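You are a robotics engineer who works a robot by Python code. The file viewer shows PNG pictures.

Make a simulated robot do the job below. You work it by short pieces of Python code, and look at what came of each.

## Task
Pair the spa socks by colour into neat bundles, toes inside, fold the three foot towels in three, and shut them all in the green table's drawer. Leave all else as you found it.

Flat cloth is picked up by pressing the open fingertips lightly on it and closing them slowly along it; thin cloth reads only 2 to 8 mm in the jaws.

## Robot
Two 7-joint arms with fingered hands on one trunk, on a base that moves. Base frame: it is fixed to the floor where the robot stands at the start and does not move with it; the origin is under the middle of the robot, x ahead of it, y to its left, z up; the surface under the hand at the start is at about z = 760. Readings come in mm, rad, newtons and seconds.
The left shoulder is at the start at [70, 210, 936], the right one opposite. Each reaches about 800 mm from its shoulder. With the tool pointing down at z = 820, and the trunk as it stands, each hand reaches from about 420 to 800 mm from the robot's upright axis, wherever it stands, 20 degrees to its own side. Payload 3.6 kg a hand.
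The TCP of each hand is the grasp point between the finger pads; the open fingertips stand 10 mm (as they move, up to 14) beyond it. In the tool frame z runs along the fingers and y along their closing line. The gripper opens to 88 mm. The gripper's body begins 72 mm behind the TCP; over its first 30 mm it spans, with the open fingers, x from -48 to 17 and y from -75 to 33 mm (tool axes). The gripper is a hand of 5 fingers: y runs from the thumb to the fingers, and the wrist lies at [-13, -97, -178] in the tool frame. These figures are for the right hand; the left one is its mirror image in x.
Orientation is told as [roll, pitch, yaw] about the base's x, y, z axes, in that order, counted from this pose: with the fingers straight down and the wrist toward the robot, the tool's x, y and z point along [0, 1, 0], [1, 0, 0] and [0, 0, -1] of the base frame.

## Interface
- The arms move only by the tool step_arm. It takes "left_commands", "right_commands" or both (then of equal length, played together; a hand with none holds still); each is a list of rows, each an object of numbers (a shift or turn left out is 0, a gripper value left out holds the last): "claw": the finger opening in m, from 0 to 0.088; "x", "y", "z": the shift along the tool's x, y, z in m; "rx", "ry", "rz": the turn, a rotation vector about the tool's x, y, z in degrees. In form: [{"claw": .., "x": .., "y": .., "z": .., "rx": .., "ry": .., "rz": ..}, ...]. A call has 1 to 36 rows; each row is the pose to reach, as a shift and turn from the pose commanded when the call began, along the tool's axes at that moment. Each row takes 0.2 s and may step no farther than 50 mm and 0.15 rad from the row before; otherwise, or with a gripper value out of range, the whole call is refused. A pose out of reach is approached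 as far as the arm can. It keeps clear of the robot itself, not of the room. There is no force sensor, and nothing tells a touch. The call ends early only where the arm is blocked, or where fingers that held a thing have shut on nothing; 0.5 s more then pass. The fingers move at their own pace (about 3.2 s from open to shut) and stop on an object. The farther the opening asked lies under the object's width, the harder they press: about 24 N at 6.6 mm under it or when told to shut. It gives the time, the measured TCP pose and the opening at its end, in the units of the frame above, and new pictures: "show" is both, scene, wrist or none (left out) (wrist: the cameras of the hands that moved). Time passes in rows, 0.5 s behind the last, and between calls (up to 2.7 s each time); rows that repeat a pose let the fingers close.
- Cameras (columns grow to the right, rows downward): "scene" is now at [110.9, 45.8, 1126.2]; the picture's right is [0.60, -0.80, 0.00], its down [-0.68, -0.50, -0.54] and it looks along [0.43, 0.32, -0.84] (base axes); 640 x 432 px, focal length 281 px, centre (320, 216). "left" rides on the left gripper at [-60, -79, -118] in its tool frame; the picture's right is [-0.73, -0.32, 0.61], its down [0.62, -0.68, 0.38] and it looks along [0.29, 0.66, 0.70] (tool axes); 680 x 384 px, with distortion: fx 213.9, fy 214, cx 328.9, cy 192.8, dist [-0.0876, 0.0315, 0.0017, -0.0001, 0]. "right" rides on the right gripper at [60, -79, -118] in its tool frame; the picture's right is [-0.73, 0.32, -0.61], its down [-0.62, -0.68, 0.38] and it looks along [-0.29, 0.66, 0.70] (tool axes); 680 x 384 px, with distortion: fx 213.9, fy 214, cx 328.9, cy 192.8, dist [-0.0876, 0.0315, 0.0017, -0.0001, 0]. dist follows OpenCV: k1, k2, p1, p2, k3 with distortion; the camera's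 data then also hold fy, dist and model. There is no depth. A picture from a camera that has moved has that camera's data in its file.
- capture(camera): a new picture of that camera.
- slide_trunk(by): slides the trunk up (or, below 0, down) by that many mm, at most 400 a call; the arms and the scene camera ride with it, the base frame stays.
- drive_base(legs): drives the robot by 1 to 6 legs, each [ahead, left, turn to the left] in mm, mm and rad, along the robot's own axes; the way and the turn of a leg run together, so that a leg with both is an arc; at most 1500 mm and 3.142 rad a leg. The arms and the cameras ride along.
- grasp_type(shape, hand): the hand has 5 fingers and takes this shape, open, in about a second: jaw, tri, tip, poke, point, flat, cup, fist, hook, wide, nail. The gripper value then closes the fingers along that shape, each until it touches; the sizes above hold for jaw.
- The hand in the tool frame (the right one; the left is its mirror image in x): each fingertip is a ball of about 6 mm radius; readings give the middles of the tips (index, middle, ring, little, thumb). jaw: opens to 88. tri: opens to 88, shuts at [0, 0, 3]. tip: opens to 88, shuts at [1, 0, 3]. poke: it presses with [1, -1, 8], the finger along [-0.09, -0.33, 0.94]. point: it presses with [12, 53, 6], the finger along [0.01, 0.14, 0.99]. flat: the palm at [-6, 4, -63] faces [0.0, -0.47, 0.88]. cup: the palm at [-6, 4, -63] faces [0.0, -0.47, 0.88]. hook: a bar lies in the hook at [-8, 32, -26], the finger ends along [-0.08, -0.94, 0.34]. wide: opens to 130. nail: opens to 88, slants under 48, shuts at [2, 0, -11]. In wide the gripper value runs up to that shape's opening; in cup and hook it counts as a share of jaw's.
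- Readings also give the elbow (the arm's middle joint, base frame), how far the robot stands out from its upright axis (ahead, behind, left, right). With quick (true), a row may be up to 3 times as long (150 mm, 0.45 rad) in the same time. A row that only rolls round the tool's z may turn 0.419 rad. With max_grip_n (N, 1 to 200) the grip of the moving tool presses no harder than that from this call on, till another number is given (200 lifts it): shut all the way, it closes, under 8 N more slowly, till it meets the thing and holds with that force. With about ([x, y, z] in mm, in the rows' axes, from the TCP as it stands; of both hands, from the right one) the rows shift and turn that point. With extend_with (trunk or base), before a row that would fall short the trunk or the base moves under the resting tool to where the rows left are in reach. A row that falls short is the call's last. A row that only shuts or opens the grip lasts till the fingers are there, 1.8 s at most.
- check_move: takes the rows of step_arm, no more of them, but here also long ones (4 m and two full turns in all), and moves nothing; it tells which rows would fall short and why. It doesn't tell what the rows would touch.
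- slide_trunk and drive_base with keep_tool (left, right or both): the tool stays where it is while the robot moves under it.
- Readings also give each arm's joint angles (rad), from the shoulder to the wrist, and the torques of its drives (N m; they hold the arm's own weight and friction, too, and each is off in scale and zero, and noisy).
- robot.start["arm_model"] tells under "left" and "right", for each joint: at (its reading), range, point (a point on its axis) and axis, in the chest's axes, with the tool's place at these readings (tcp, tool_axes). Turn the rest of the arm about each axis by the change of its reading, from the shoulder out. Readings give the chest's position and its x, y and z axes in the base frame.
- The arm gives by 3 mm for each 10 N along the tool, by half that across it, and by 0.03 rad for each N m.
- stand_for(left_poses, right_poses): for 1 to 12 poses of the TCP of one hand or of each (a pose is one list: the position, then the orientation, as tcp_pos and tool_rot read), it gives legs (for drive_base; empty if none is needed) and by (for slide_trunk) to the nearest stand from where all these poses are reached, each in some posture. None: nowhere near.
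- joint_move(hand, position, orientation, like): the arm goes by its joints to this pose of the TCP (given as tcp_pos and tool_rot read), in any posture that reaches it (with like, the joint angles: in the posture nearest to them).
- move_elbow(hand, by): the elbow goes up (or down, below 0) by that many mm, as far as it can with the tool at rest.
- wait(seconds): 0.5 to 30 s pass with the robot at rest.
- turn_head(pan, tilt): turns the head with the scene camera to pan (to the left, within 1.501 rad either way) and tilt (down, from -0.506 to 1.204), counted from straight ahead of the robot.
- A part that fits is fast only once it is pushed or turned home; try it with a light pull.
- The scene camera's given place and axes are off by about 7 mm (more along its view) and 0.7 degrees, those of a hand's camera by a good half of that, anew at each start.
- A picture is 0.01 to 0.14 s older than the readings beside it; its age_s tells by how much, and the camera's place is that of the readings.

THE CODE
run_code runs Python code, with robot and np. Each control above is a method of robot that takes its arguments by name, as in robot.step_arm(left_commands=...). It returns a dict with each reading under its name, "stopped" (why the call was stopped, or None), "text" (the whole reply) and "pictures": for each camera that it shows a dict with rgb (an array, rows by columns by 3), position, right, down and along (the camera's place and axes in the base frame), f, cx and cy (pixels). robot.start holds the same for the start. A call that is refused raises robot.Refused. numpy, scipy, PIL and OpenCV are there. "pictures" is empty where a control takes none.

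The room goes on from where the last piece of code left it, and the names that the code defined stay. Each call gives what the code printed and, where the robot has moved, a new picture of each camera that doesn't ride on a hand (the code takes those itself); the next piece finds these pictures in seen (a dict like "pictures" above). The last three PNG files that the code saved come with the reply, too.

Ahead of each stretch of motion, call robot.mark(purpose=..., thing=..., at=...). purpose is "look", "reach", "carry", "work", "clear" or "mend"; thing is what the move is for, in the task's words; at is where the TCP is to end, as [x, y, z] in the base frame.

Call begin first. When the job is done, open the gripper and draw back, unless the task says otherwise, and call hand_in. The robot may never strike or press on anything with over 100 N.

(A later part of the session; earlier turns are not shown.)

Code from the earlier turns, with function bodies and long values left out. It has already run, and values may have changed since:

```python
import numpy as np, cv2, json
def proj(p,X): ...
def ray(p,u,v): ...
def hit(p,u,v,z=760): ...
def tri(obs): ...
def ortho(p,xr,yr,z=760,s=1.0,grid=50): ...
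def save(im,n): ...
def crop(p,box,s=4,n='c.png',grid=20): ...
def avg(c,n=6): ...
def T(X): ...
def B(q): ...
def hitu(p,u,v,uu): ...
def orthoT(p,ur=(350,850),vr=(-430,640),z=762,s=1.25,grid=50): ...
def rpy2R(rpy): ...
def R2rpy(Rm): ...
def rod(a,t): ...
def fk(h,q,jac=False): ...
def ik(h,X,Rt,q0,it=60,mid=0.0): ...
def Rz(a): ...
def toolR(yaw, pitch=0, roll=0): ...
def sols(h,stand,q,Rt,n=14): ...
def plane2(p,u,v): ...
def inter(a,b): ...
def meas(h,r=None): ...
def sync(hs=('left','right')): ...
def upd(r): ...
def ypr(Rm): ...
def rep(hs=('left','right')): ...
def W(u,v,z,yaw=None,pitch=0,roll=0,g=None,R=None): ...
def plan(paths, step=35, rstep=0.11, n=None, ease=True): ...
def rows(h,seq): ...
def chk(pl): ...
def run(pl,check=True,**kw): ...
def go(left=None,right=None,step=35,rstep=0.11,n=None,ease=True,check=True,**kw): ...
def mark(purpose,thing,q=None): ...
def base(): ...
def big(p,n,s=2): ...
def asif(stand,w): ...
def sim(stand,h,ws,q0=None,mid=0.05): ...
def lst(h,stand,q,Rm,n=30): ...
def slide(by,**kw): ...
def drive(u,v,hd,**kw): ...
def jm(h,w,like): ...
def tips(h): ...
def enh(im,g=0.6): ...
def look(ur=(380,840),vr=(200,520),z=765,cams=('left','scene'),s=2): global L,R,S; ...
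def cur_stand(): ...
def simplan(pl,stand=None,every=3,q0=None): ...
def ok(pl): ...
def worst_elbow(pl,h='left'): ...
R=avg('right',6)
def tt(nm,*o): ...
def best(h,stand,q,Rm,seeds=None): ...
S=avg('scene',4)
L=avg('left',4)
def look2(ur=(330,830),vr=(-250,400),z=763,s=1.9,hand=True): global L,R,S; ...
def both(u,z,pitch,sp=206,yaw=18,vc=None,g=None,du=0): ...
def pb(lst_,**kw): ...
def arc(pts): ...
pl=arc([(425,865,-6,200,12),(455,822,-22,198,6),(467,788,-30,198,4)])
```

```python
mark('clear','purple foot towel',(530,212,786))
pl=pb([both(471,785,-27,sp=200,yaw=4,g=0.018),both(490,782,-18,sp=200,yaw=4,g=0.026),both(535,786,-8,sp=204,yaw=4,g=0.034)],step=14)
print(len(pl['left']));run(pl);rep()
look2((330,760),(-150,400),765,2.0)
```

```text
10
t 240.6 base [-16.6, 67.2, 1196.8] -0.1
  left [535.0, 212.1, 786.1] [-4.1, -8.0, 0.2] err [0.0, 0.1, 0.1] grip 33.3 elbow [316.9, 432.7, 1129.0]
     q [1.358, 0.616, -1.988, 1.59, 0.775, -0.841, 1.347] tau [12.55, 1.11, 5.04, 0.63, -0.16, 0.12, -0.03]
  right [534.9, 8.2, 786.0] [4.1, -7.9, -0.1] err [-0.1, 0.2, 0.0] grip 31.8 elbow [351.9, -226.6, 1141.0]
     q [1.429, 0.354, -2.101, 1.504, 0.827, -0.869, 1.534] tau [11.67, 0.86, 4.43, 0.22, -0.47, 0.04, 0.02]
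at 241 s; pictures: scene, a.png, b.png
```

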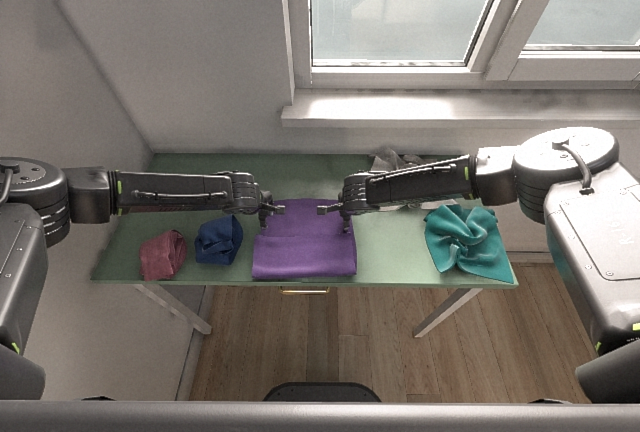

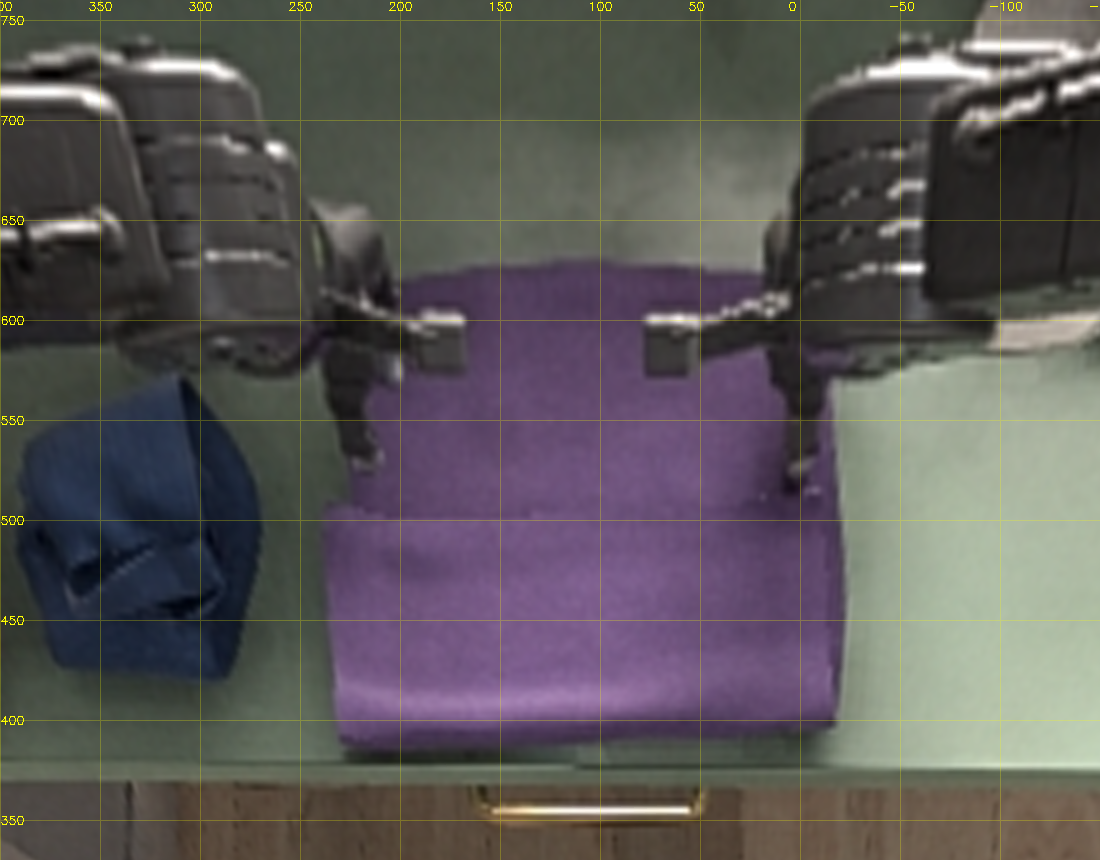

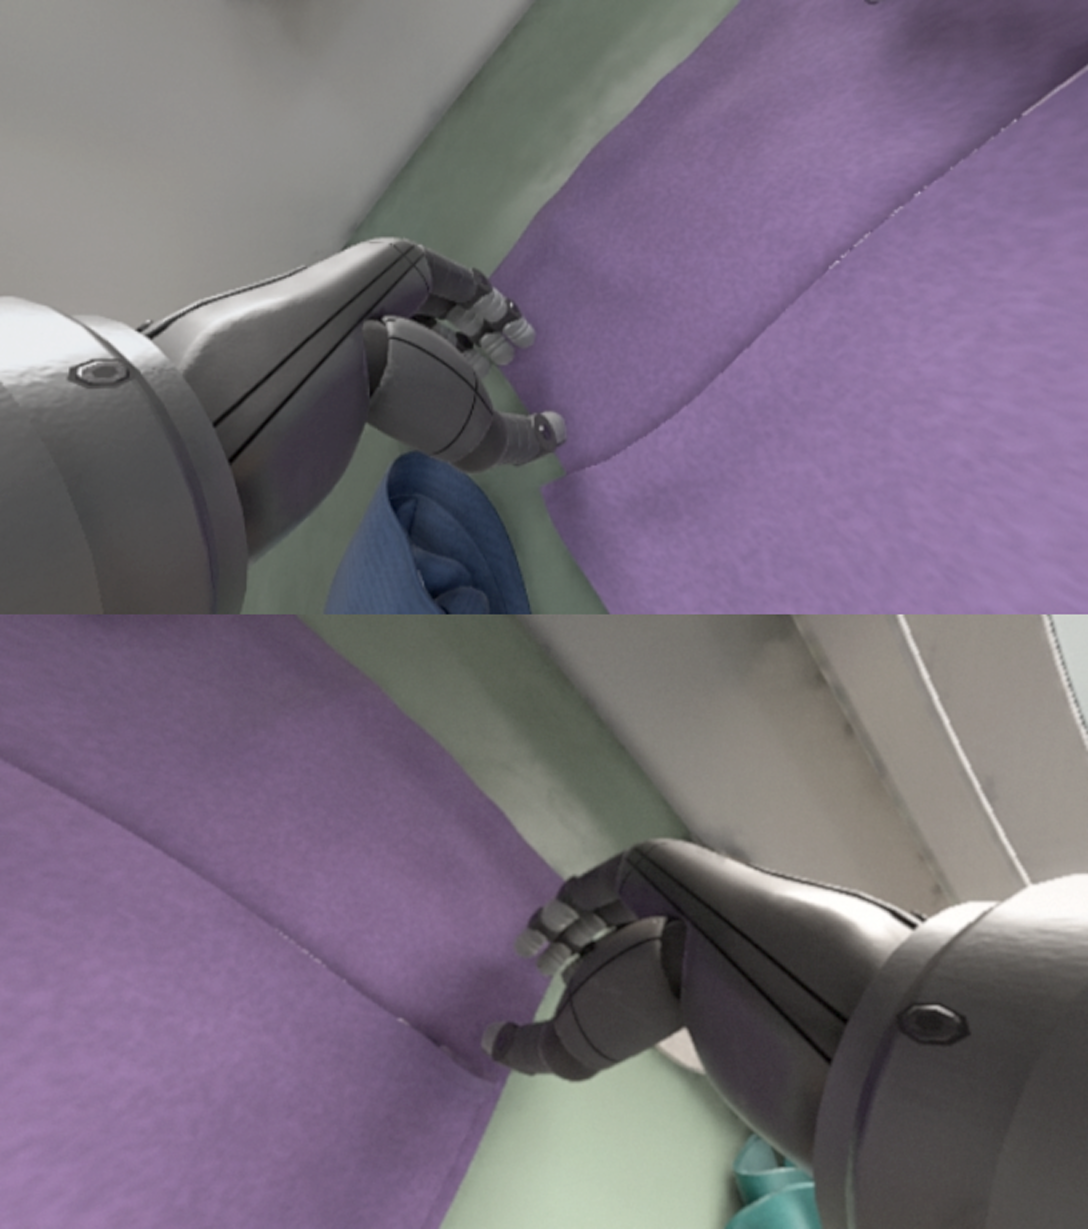

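```python
save(np.vstack([enh(orthoT(L,(420,680),(-60,280),764,2.6,grid=20),0.8),enh(orthoT(R,(420,680),(-60,280),764,2.6,grid=20),0.8)]),'a.png')
print(tips('left'),tips('right'))
```

```text
[[557.  205.6 779.9]
 [558.5 219.5 779.6]
 [559.7 233.3 782.6]
 [563.5 245.7 792.1]
 [512.7 215.  786. ]] [[556.7  14.6 779.6]
 [557.8   0.7 778.9]
 [560.5 -13.3 783.7]
 [562.9 -25.3 791.8]
 [512.4   7.  785.8]]
at 241 s; pictures: a.png
```

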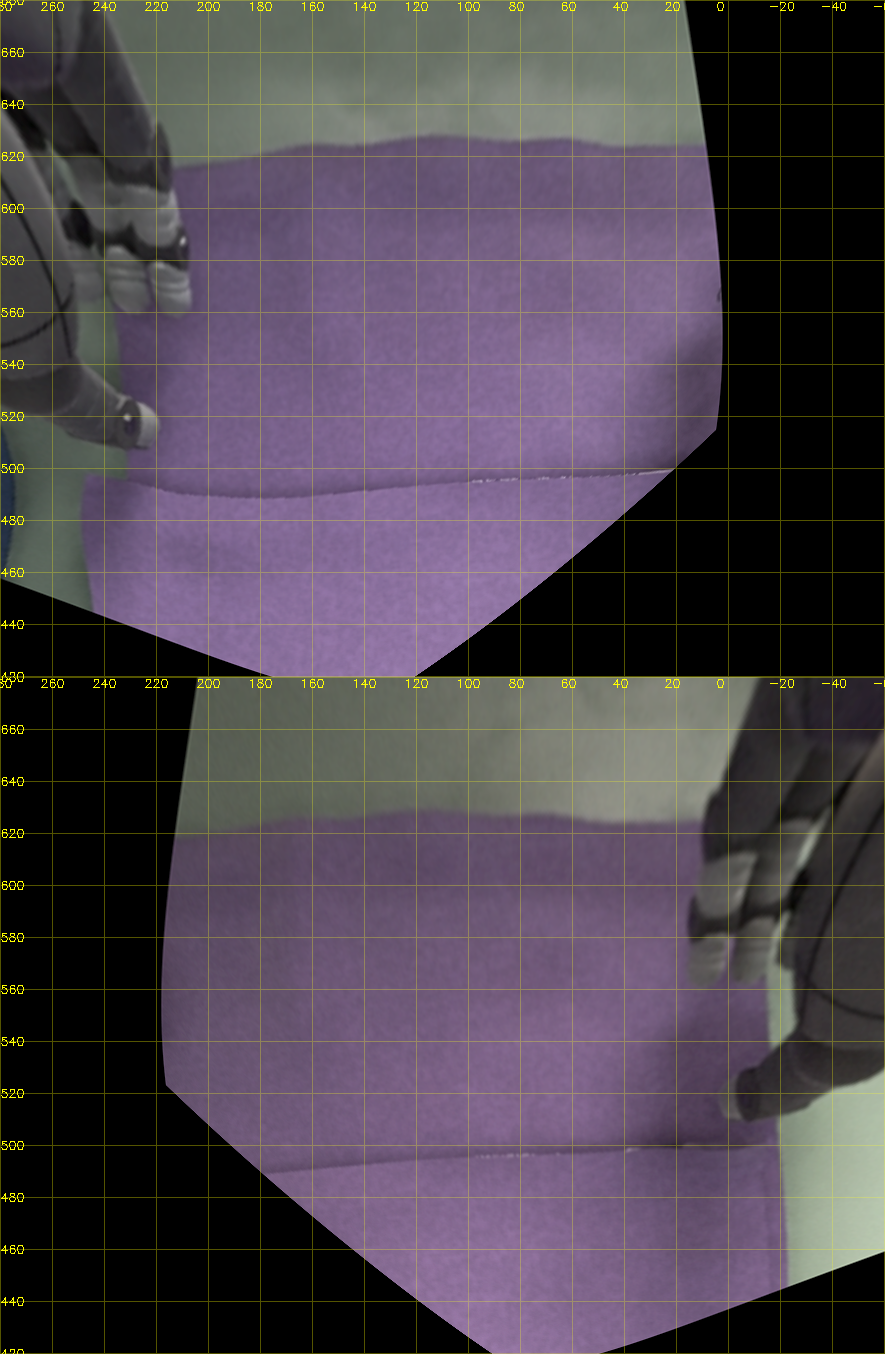

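```python
mark('reach','purple foot towel',(599,216,769))
go(left=[W(585,215,785,-2,-2,g=0.036),W(599,216,778,-1,-1,g=0.036),W(599,216,768.8,-1,-1,g=0.036)],right=[W(592,8,785,3,-2,g=0.036),W(607,8,778,2,-1,g=0.036),W(607,8,768.8,2,-1,g=0.036)],step=16)
rep();print(tips('left'),tips('right'))
look2((330,760),(-150,400),765,2.0)
```

```text
t 242.7 base [-16.6, 67.2, 1198.0] -0.1
  left [598.1, 216.5, 771.5] [-0.9, -1.1, 0.0] err [-0.9, 0.5, 2.7] grip 35.9 elbow [325.4, 404.7, 1107.0]
     q [1.276, 0.513, -1.93, 1.316, 0.682, -0.737, 1.365] tau [10.59, 0.27, 3.08, -0.29, 0.0, -0.04, -0.05]
  right [607.0, 8.1, 771.5] [2.2, -1.0, -0.1] err [0.0, 0.1, 2.7] grip 34.4 elbow [353.6, -191.8, 1116.0]
     q [1.346, 0.241, -2.079, 1.164, 0.787, -0.737, 1.48] tau [10.54, -0.27, 2.86, -0.2, -0.17, 0.09, -0.03]
[[622.9 211.1 767.7]
 [622.2 224.3 768.5]
 [622.1 238.9 770.8]
 [625.3 251.3 780.7]
 [573.9 217.1 769.3]] [[629.7  13.9 767.8]
 [631.2   0.  766.8]
 [632.  -14.2 772.1]
 [635.4 -27.1 780.9]
 [583.1   6.8 768.9]]
at 243 s; pictures: scene, a.png, b.png
```

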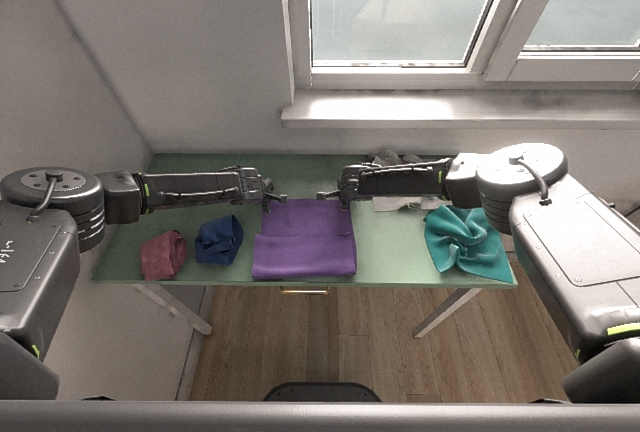

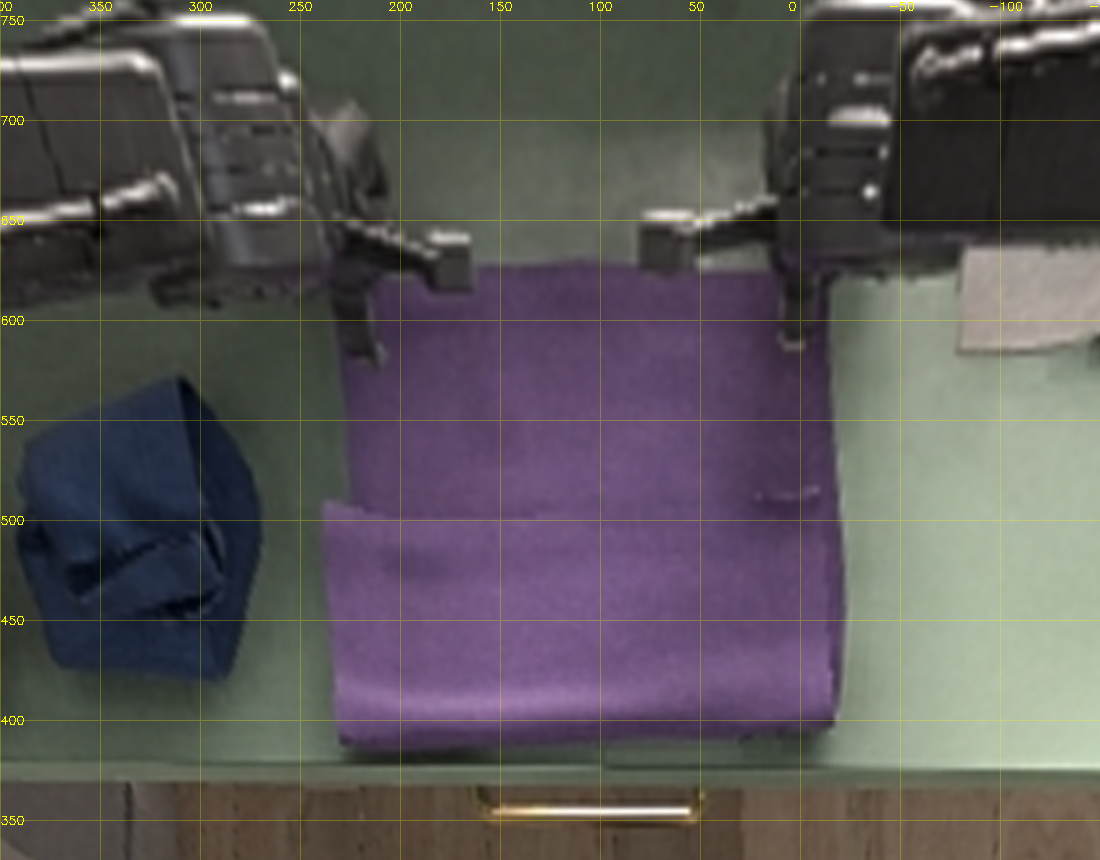

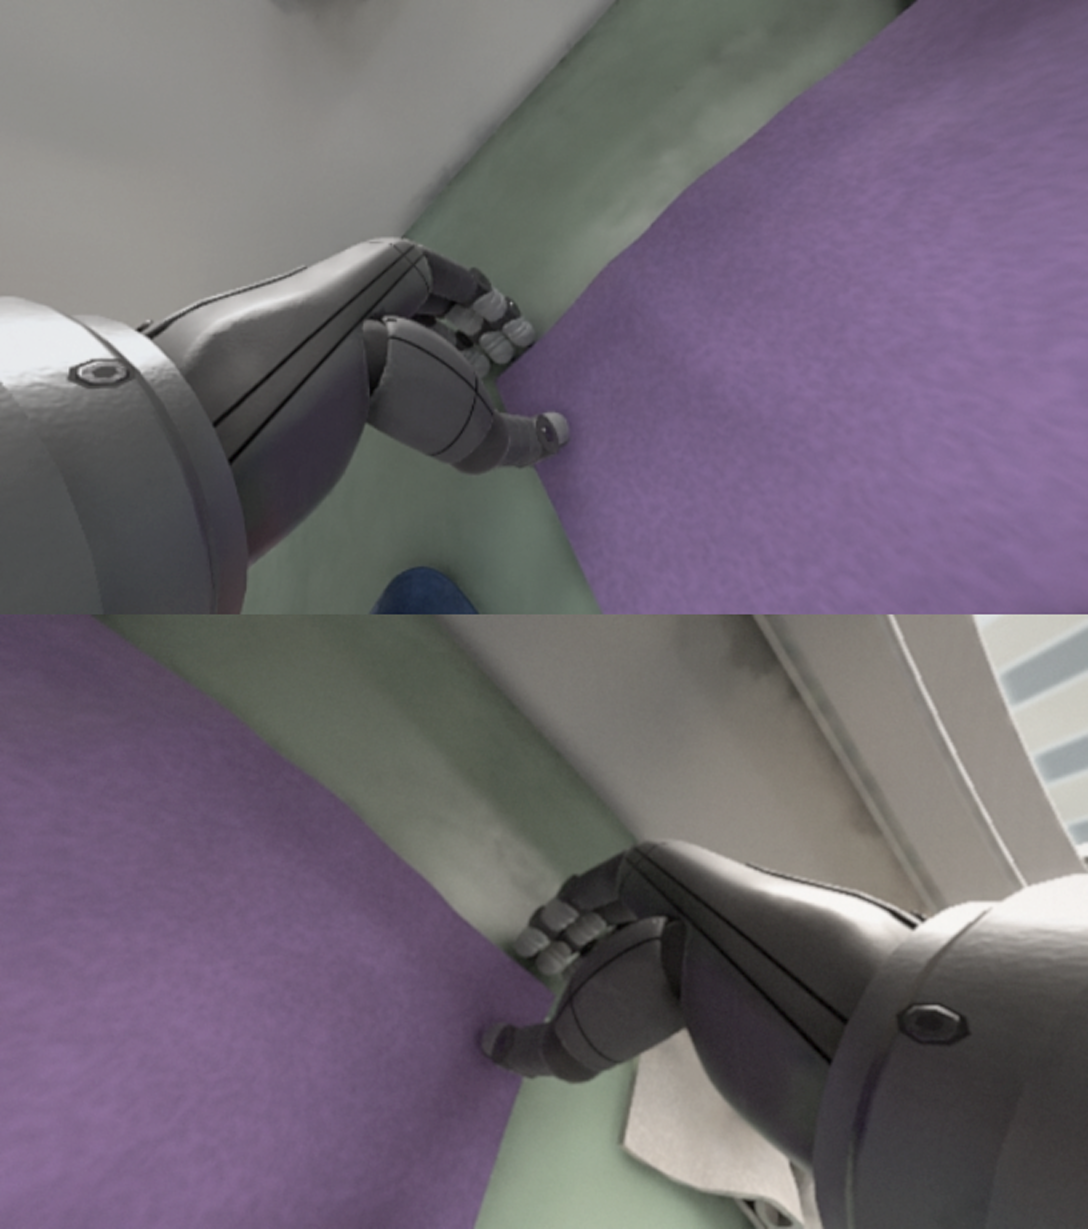

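```python
mark('work','purple foot towel',(599,216,769))
go(left=[W(599,216,769.5,-1,-1,g=0)],right=[W(607,8,769.5,2,-1,g=0)],n=10,ease=False)
rep();print(tips('left'),tips('right'))
look2((330,760),(-150,400),765,2.0)
```

```text
t 246.9 base [-16.6, 67.2, 1197.8] -0.1
  left [598.5, 216.4, 770.1] [-0.9, -1.0, 0.0] err [-0.5, 0.4, 0.6] grip 7.4 elbow [325.4, 404.7, 1106.0]
     q [1.274, 0.513, -1.929, 1.318, 0.675, -0.737, 1.368] tau [11.98, 1.51, 4.03, -0.24, -0.19, -0.08, -0.03]
  right [607.2, 7.8, 770.4] [2.2, -0.9, -0.1] err [0.2, -0.2, 0.9] grip 4.8 elbow [353.6, -191.8, 1116.0]
     q [1.344, 0.241, -2.079, 1.166, 0.78, -0.737, 1.487] tau [11.38, 0.24, 3.23, -0.25, -0.31, -0.08, 0.0]
[[607.2 212.3 766.8]
 [606.3 225.4 767.7]
 [602.9 239.1 769.9]
 [605.1 251.4 780.1]
 [595.4 215.3 770.4]] [[613.7  17.4 767.8]
 [615.3  -0.9 767.4]
 [611.4 -14.7 770.4]
 [613.7 -28.3 780.7]
 [606.6   8.1 771.4]]
at 247 s; pictures: scene, a.png, b.png
```

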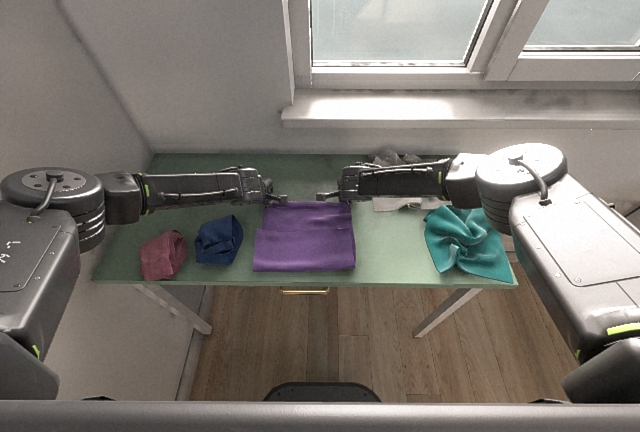

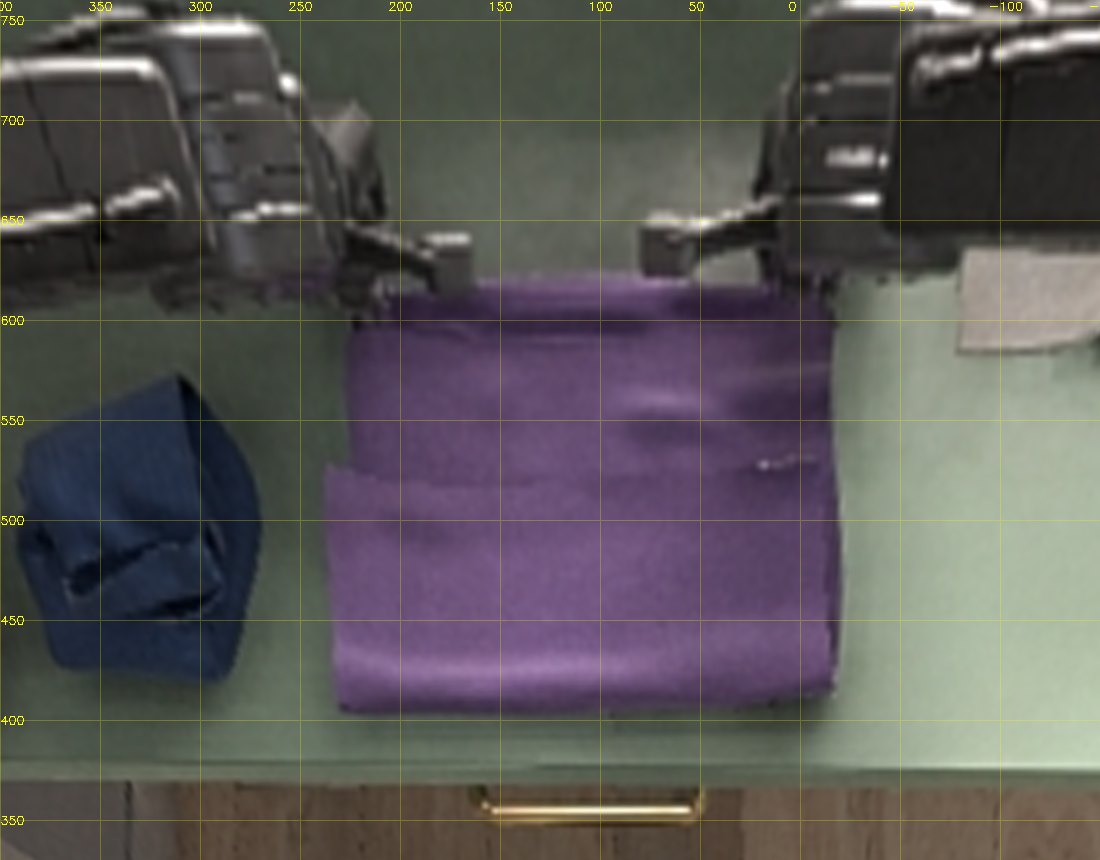

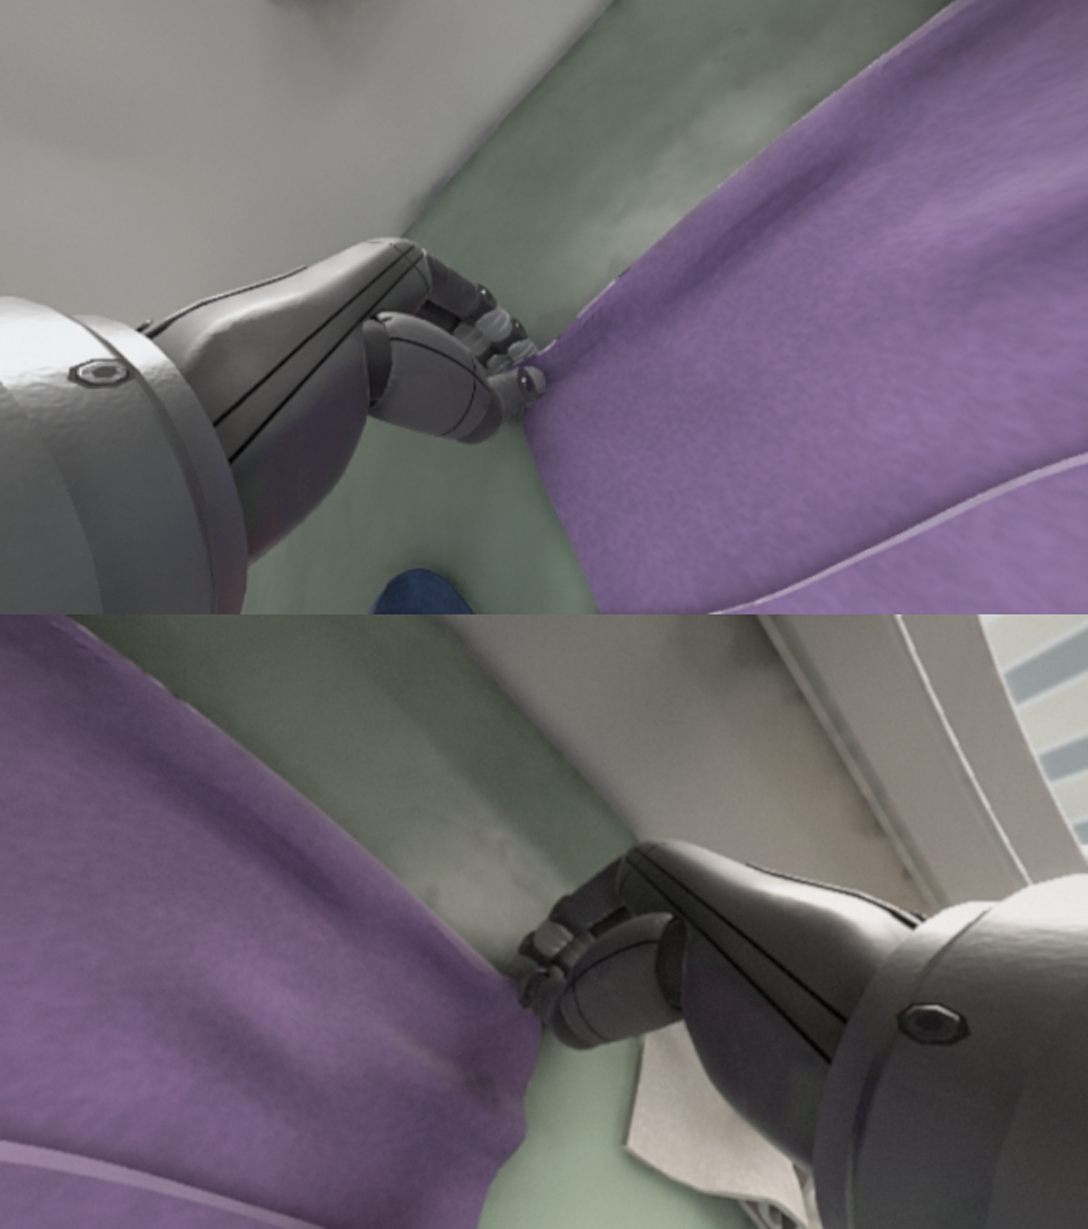

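```python
VC=112
def arc2(pts,du=0,step=20): return pb([both(*p[:3],sp=p[3],yaw=p[4],du=du,g=(p[5] if len(p)>5 else None)) for p in pts],step=step,rstep=0.1)
pl=arc2([(590,810,5,207,4),(555,845,15,207,8),(510,855,25,207,12),(465,835,34,207,14),(441,801,38,207,14)],du=-4)
print(worst_elbow(pl),chk(pl))
mark('work','purple foot towel',(437,215,801))
run(pl);rep()
look2((330,760),(-150,400),770,2.0)
```

```text
514 every row is in reach
t 250.9 base [-16.6, 67.2, 1197.7] -0.1
  left [436.3, 215.8, 801.5] [-13.8, 38.1, -0.2] err [-0.7, 0.3, 0.5] grip 1.5 elbow [209.9, 505.3, 1054.0]
     q [0.859, 0.92, -1.939, 2.002, -0.876, -1.126, 2.065] tau [6.54, 3.37, 3.18, 2.88, -0.57, -0.37, 0.04]
  right [445.1, 8.4, 801.3] [14.0, 38.0, 0.0] err [0.1, -0.1, 0.3] grip 1.9 elbow [256.9, -305.6, 1024.0]
     q [0.888, 0.642, -1.946, 1.932, -0.716, -1.278, 1.95] tau [7.76, 3.26, 3.22, 2.98, -0.88, -0.33, 0.03]
at 251 s; pictures: scene, a.png, b.png
```

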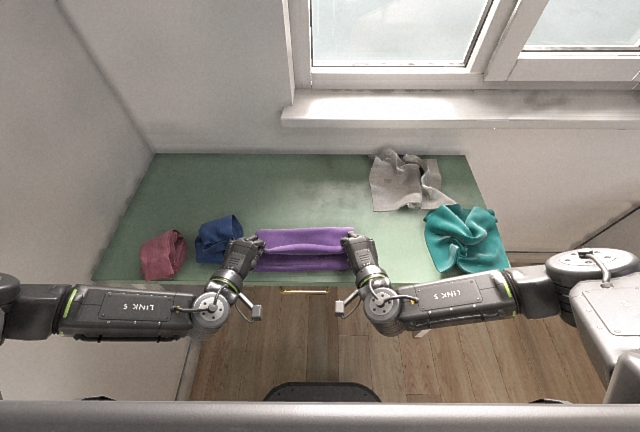

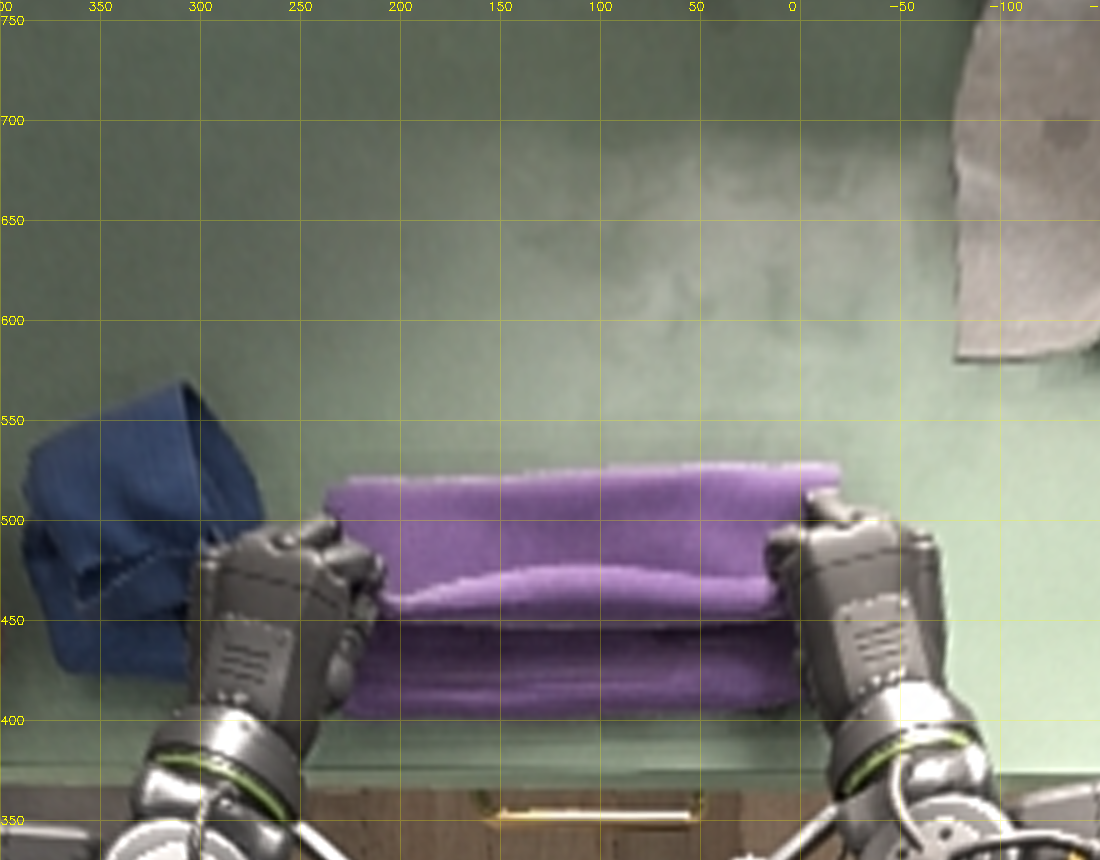

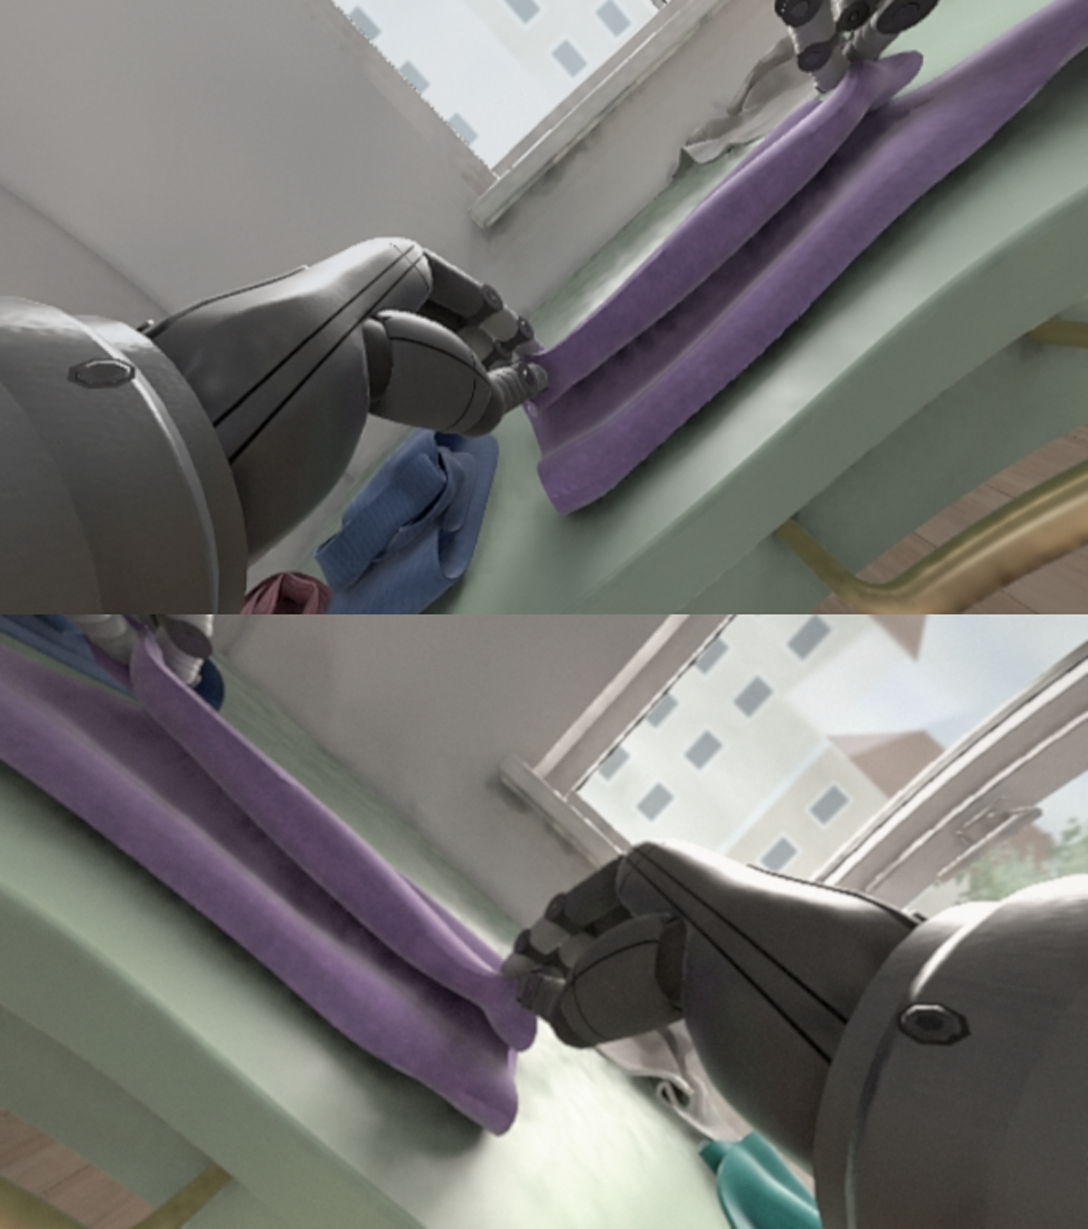

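```python
pl=arc2([(412,802,38,207,14)],du=-4,step=14)
print(worst_elbow(pl),chk(pl))
mark('work','purple foot towel',(408,215,802))
run(pl);rep()
look2((330,600),(-100,330),775,2.6)
```

```text
513 every row is in reach
t 252.3 base [-16.6, 67.2, 1197.5] -0.1
  left [407.3, 215.9, 802.3] [-13.8, 38.0, -0.2] err [-0.7, 0.4, 0.3] grip 1.5 elbow [199.1, 510.6, 1052.0]
     q [0.82, 0.944, -1.963, 2.065, -0.922, -1.185, 2.047] tau [6.19, 4.55, 3.09, 3.55, -0.6, -0.26, 0.03]
  right [415.7, 8.7, 802.5] [14.0, 37.9, 0.0] err [-0.3, 0.2, 0.5] grip 1.9 elbow [221.5, -316.5, 1001.0]
     q [0.714, 0.689, -1.806, 2.0, -0.803, -1.265, 1.838] tau [6.42, 4.07, 3.22, 3.3, -1.07, -0.14, 0.03]
at 252 s; pictures: scene, a.png, b.png
```

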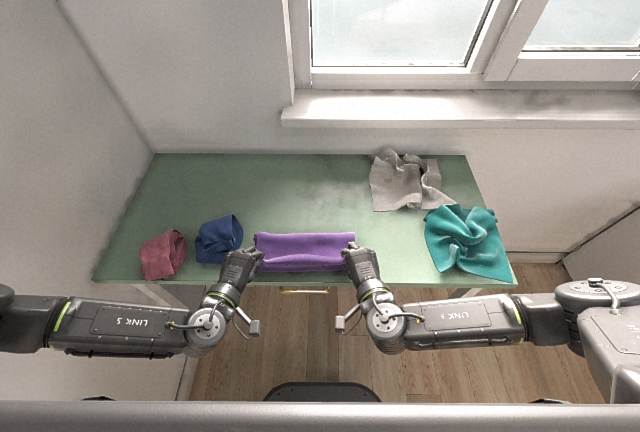

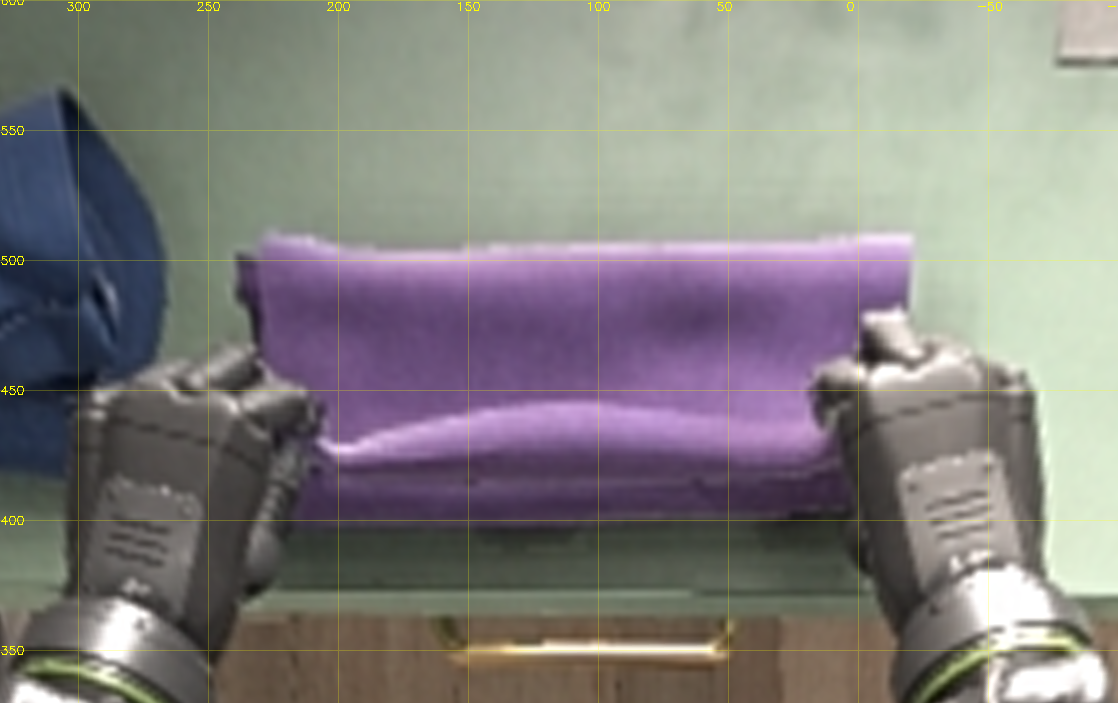

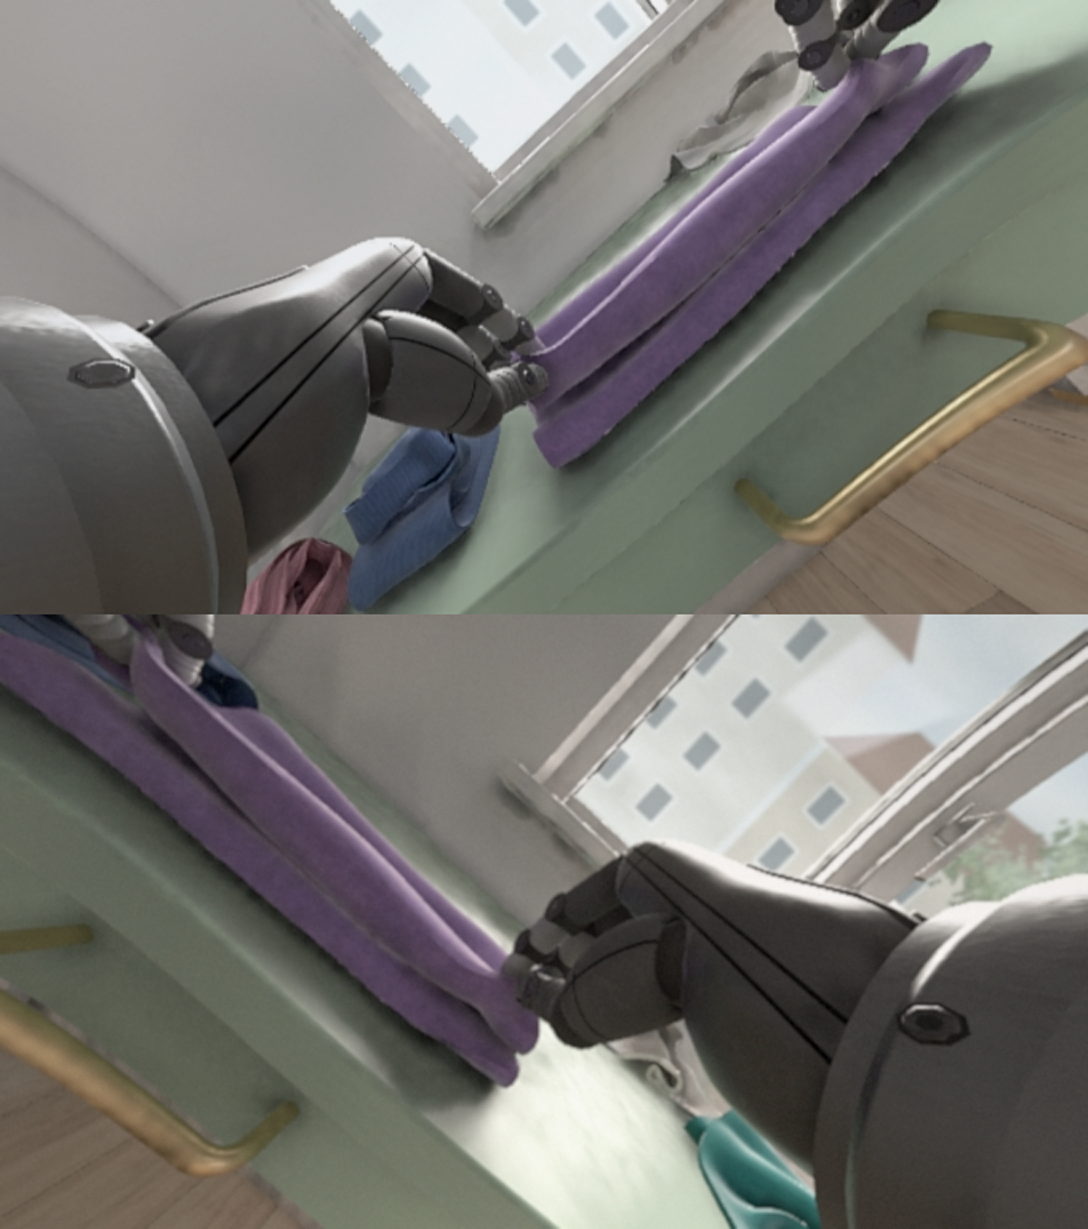

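```python
L=avg('left',4);R=avg('right',4)
a=cv2.resize(enh(L['rgb'][0:170,420:640],0.7),None,fx=5,fy=5,interpolation=cv2.INTER_CUBIC)
b=cv2.resize(enh(R['rgb'][150:320,200:420],0.7),None,fx=5,fy=5,interpolation=cv2.INTER_CUBIC)
save(a,'a.png');save(b,'b.png')
save(cv2.resize(enh(L['rgb'][150:320,260:480],0.7),None,fx=5,fy=5,interpolation=cv2.INTER_CUBIC),'c.png')
print(T(tri([(L,556/1.6,462/1.6)]+[(S,259,270)])[0]) if 0 else '')
```

```text
at 252 s; pictures: a.png, b.png, c.png
```

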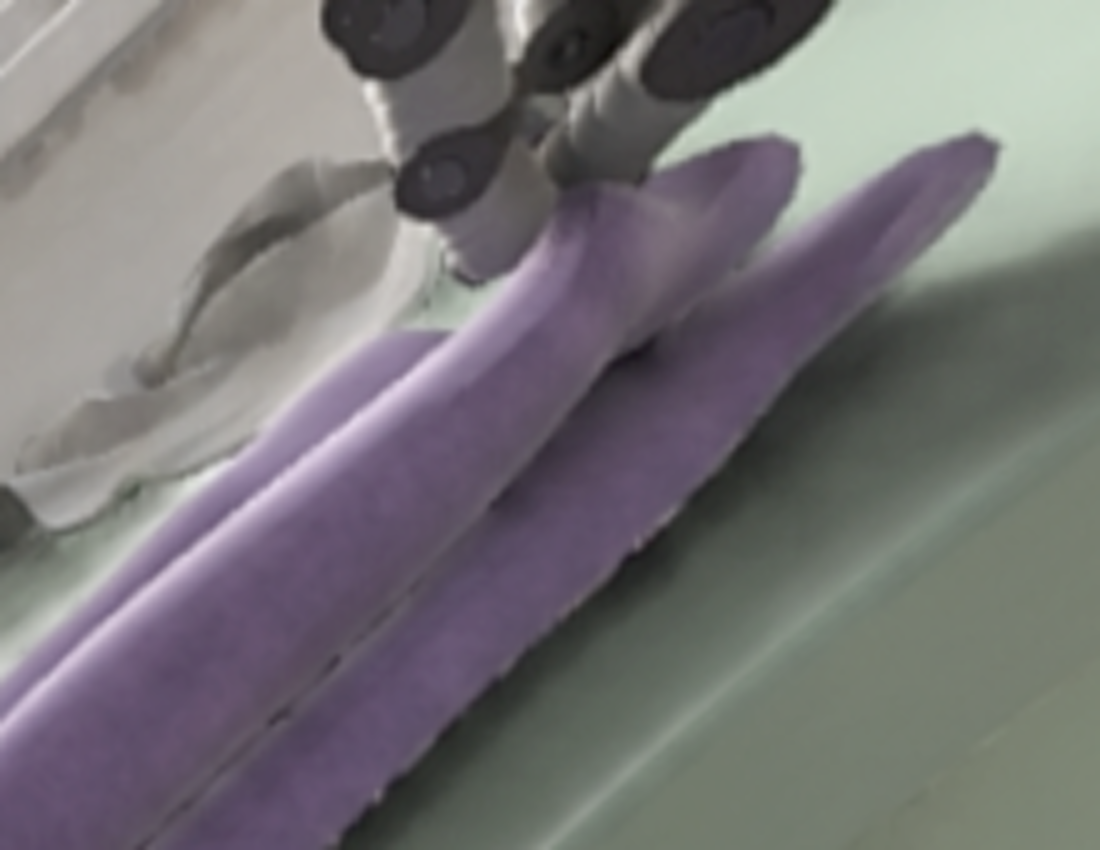

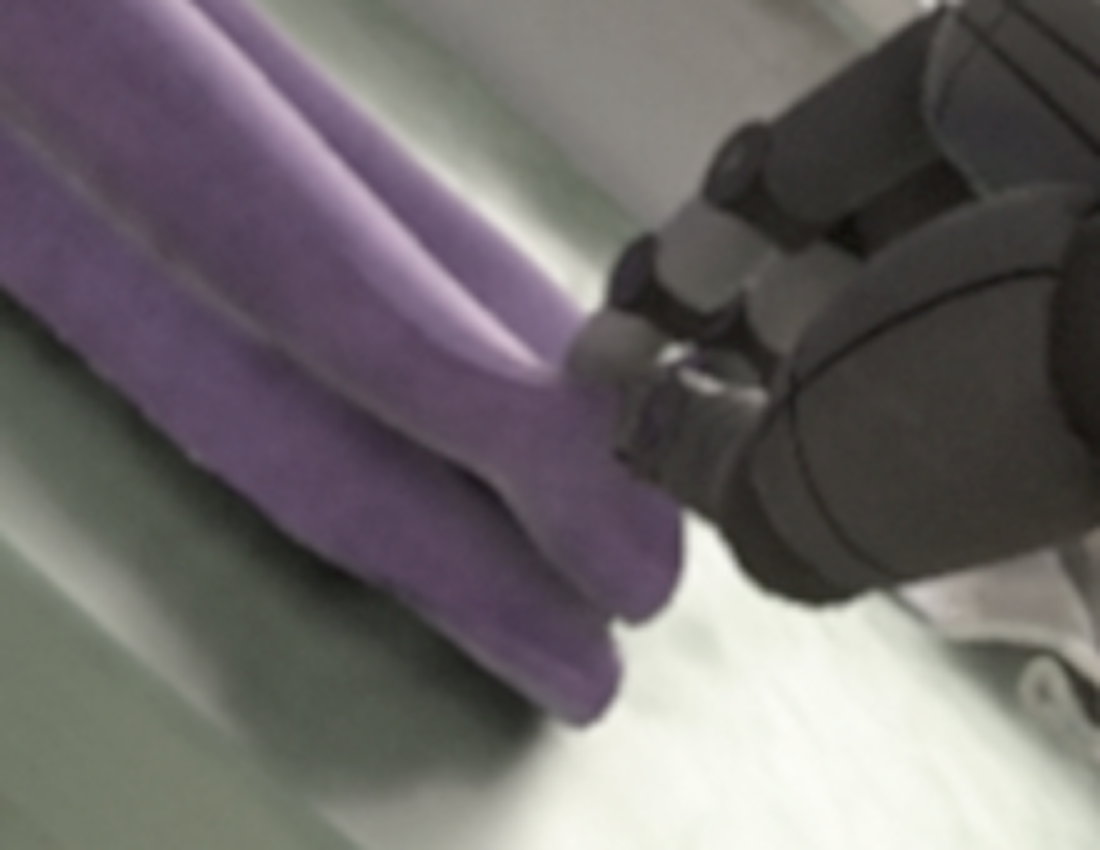

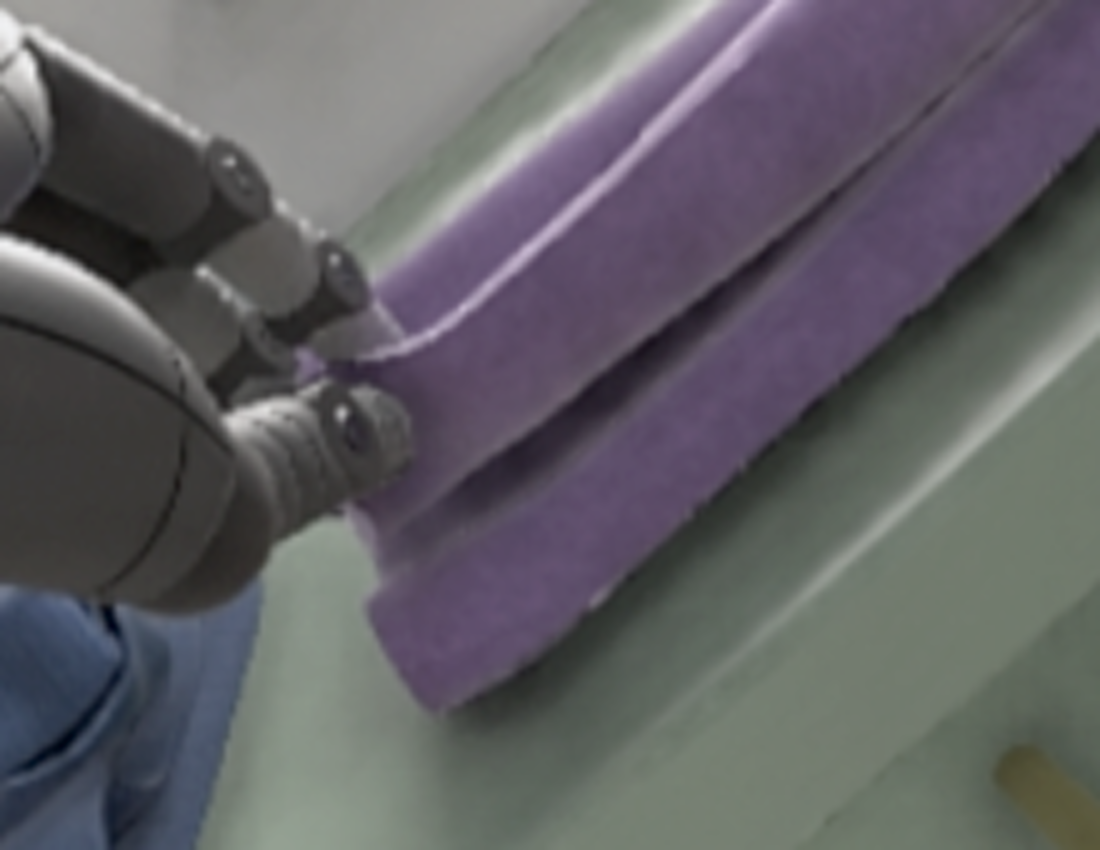

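```python
pl=arc2([(405,795,37,207,14,0.016),(386,789,30,207,14,0.022),(352,797,24,207,14,0.03)],du=-4,step=13)
print(worst_elbow(pl),chk(pl))
mark('clear','purple foot towel',(348,215,797))
run(pl);rep()
look2((330,600),(-100,330),772,2.6)
```

```text
527 every row is in reach
t 254.6 base [-16.6, 67.2, 1197.4] -0.1
  left [347.1, 216.9, 797.4] [-13.8, 24.0, 0.0] err [-0.9, 1.4, 0.4] grip 28.1 elbow [188.0, 523.4, 1063.0]
     q [0.826, 1.011, -2.0, 2.265, -0.675, -1.203, 1.857] tau [5.79, 4.38, 3.01, 4.1, -0.54, -0.12, -0.02]
  right [356.4, 8.7, 797.3] [14.0, 24.2, -0.2] err [0.4, 0.2, 0.3] grip 28.5 elbow [171.9, -328.4, 977.0]
     q [0.468, 0.737, -1.566, 2.185, -0.606, -1.257, 1.518] tau [5.1, 3.27, 2.4, 3.93, -1.03, 0.09, 0.04]
at 255 s; pictures: scene, a.png, b.png
```

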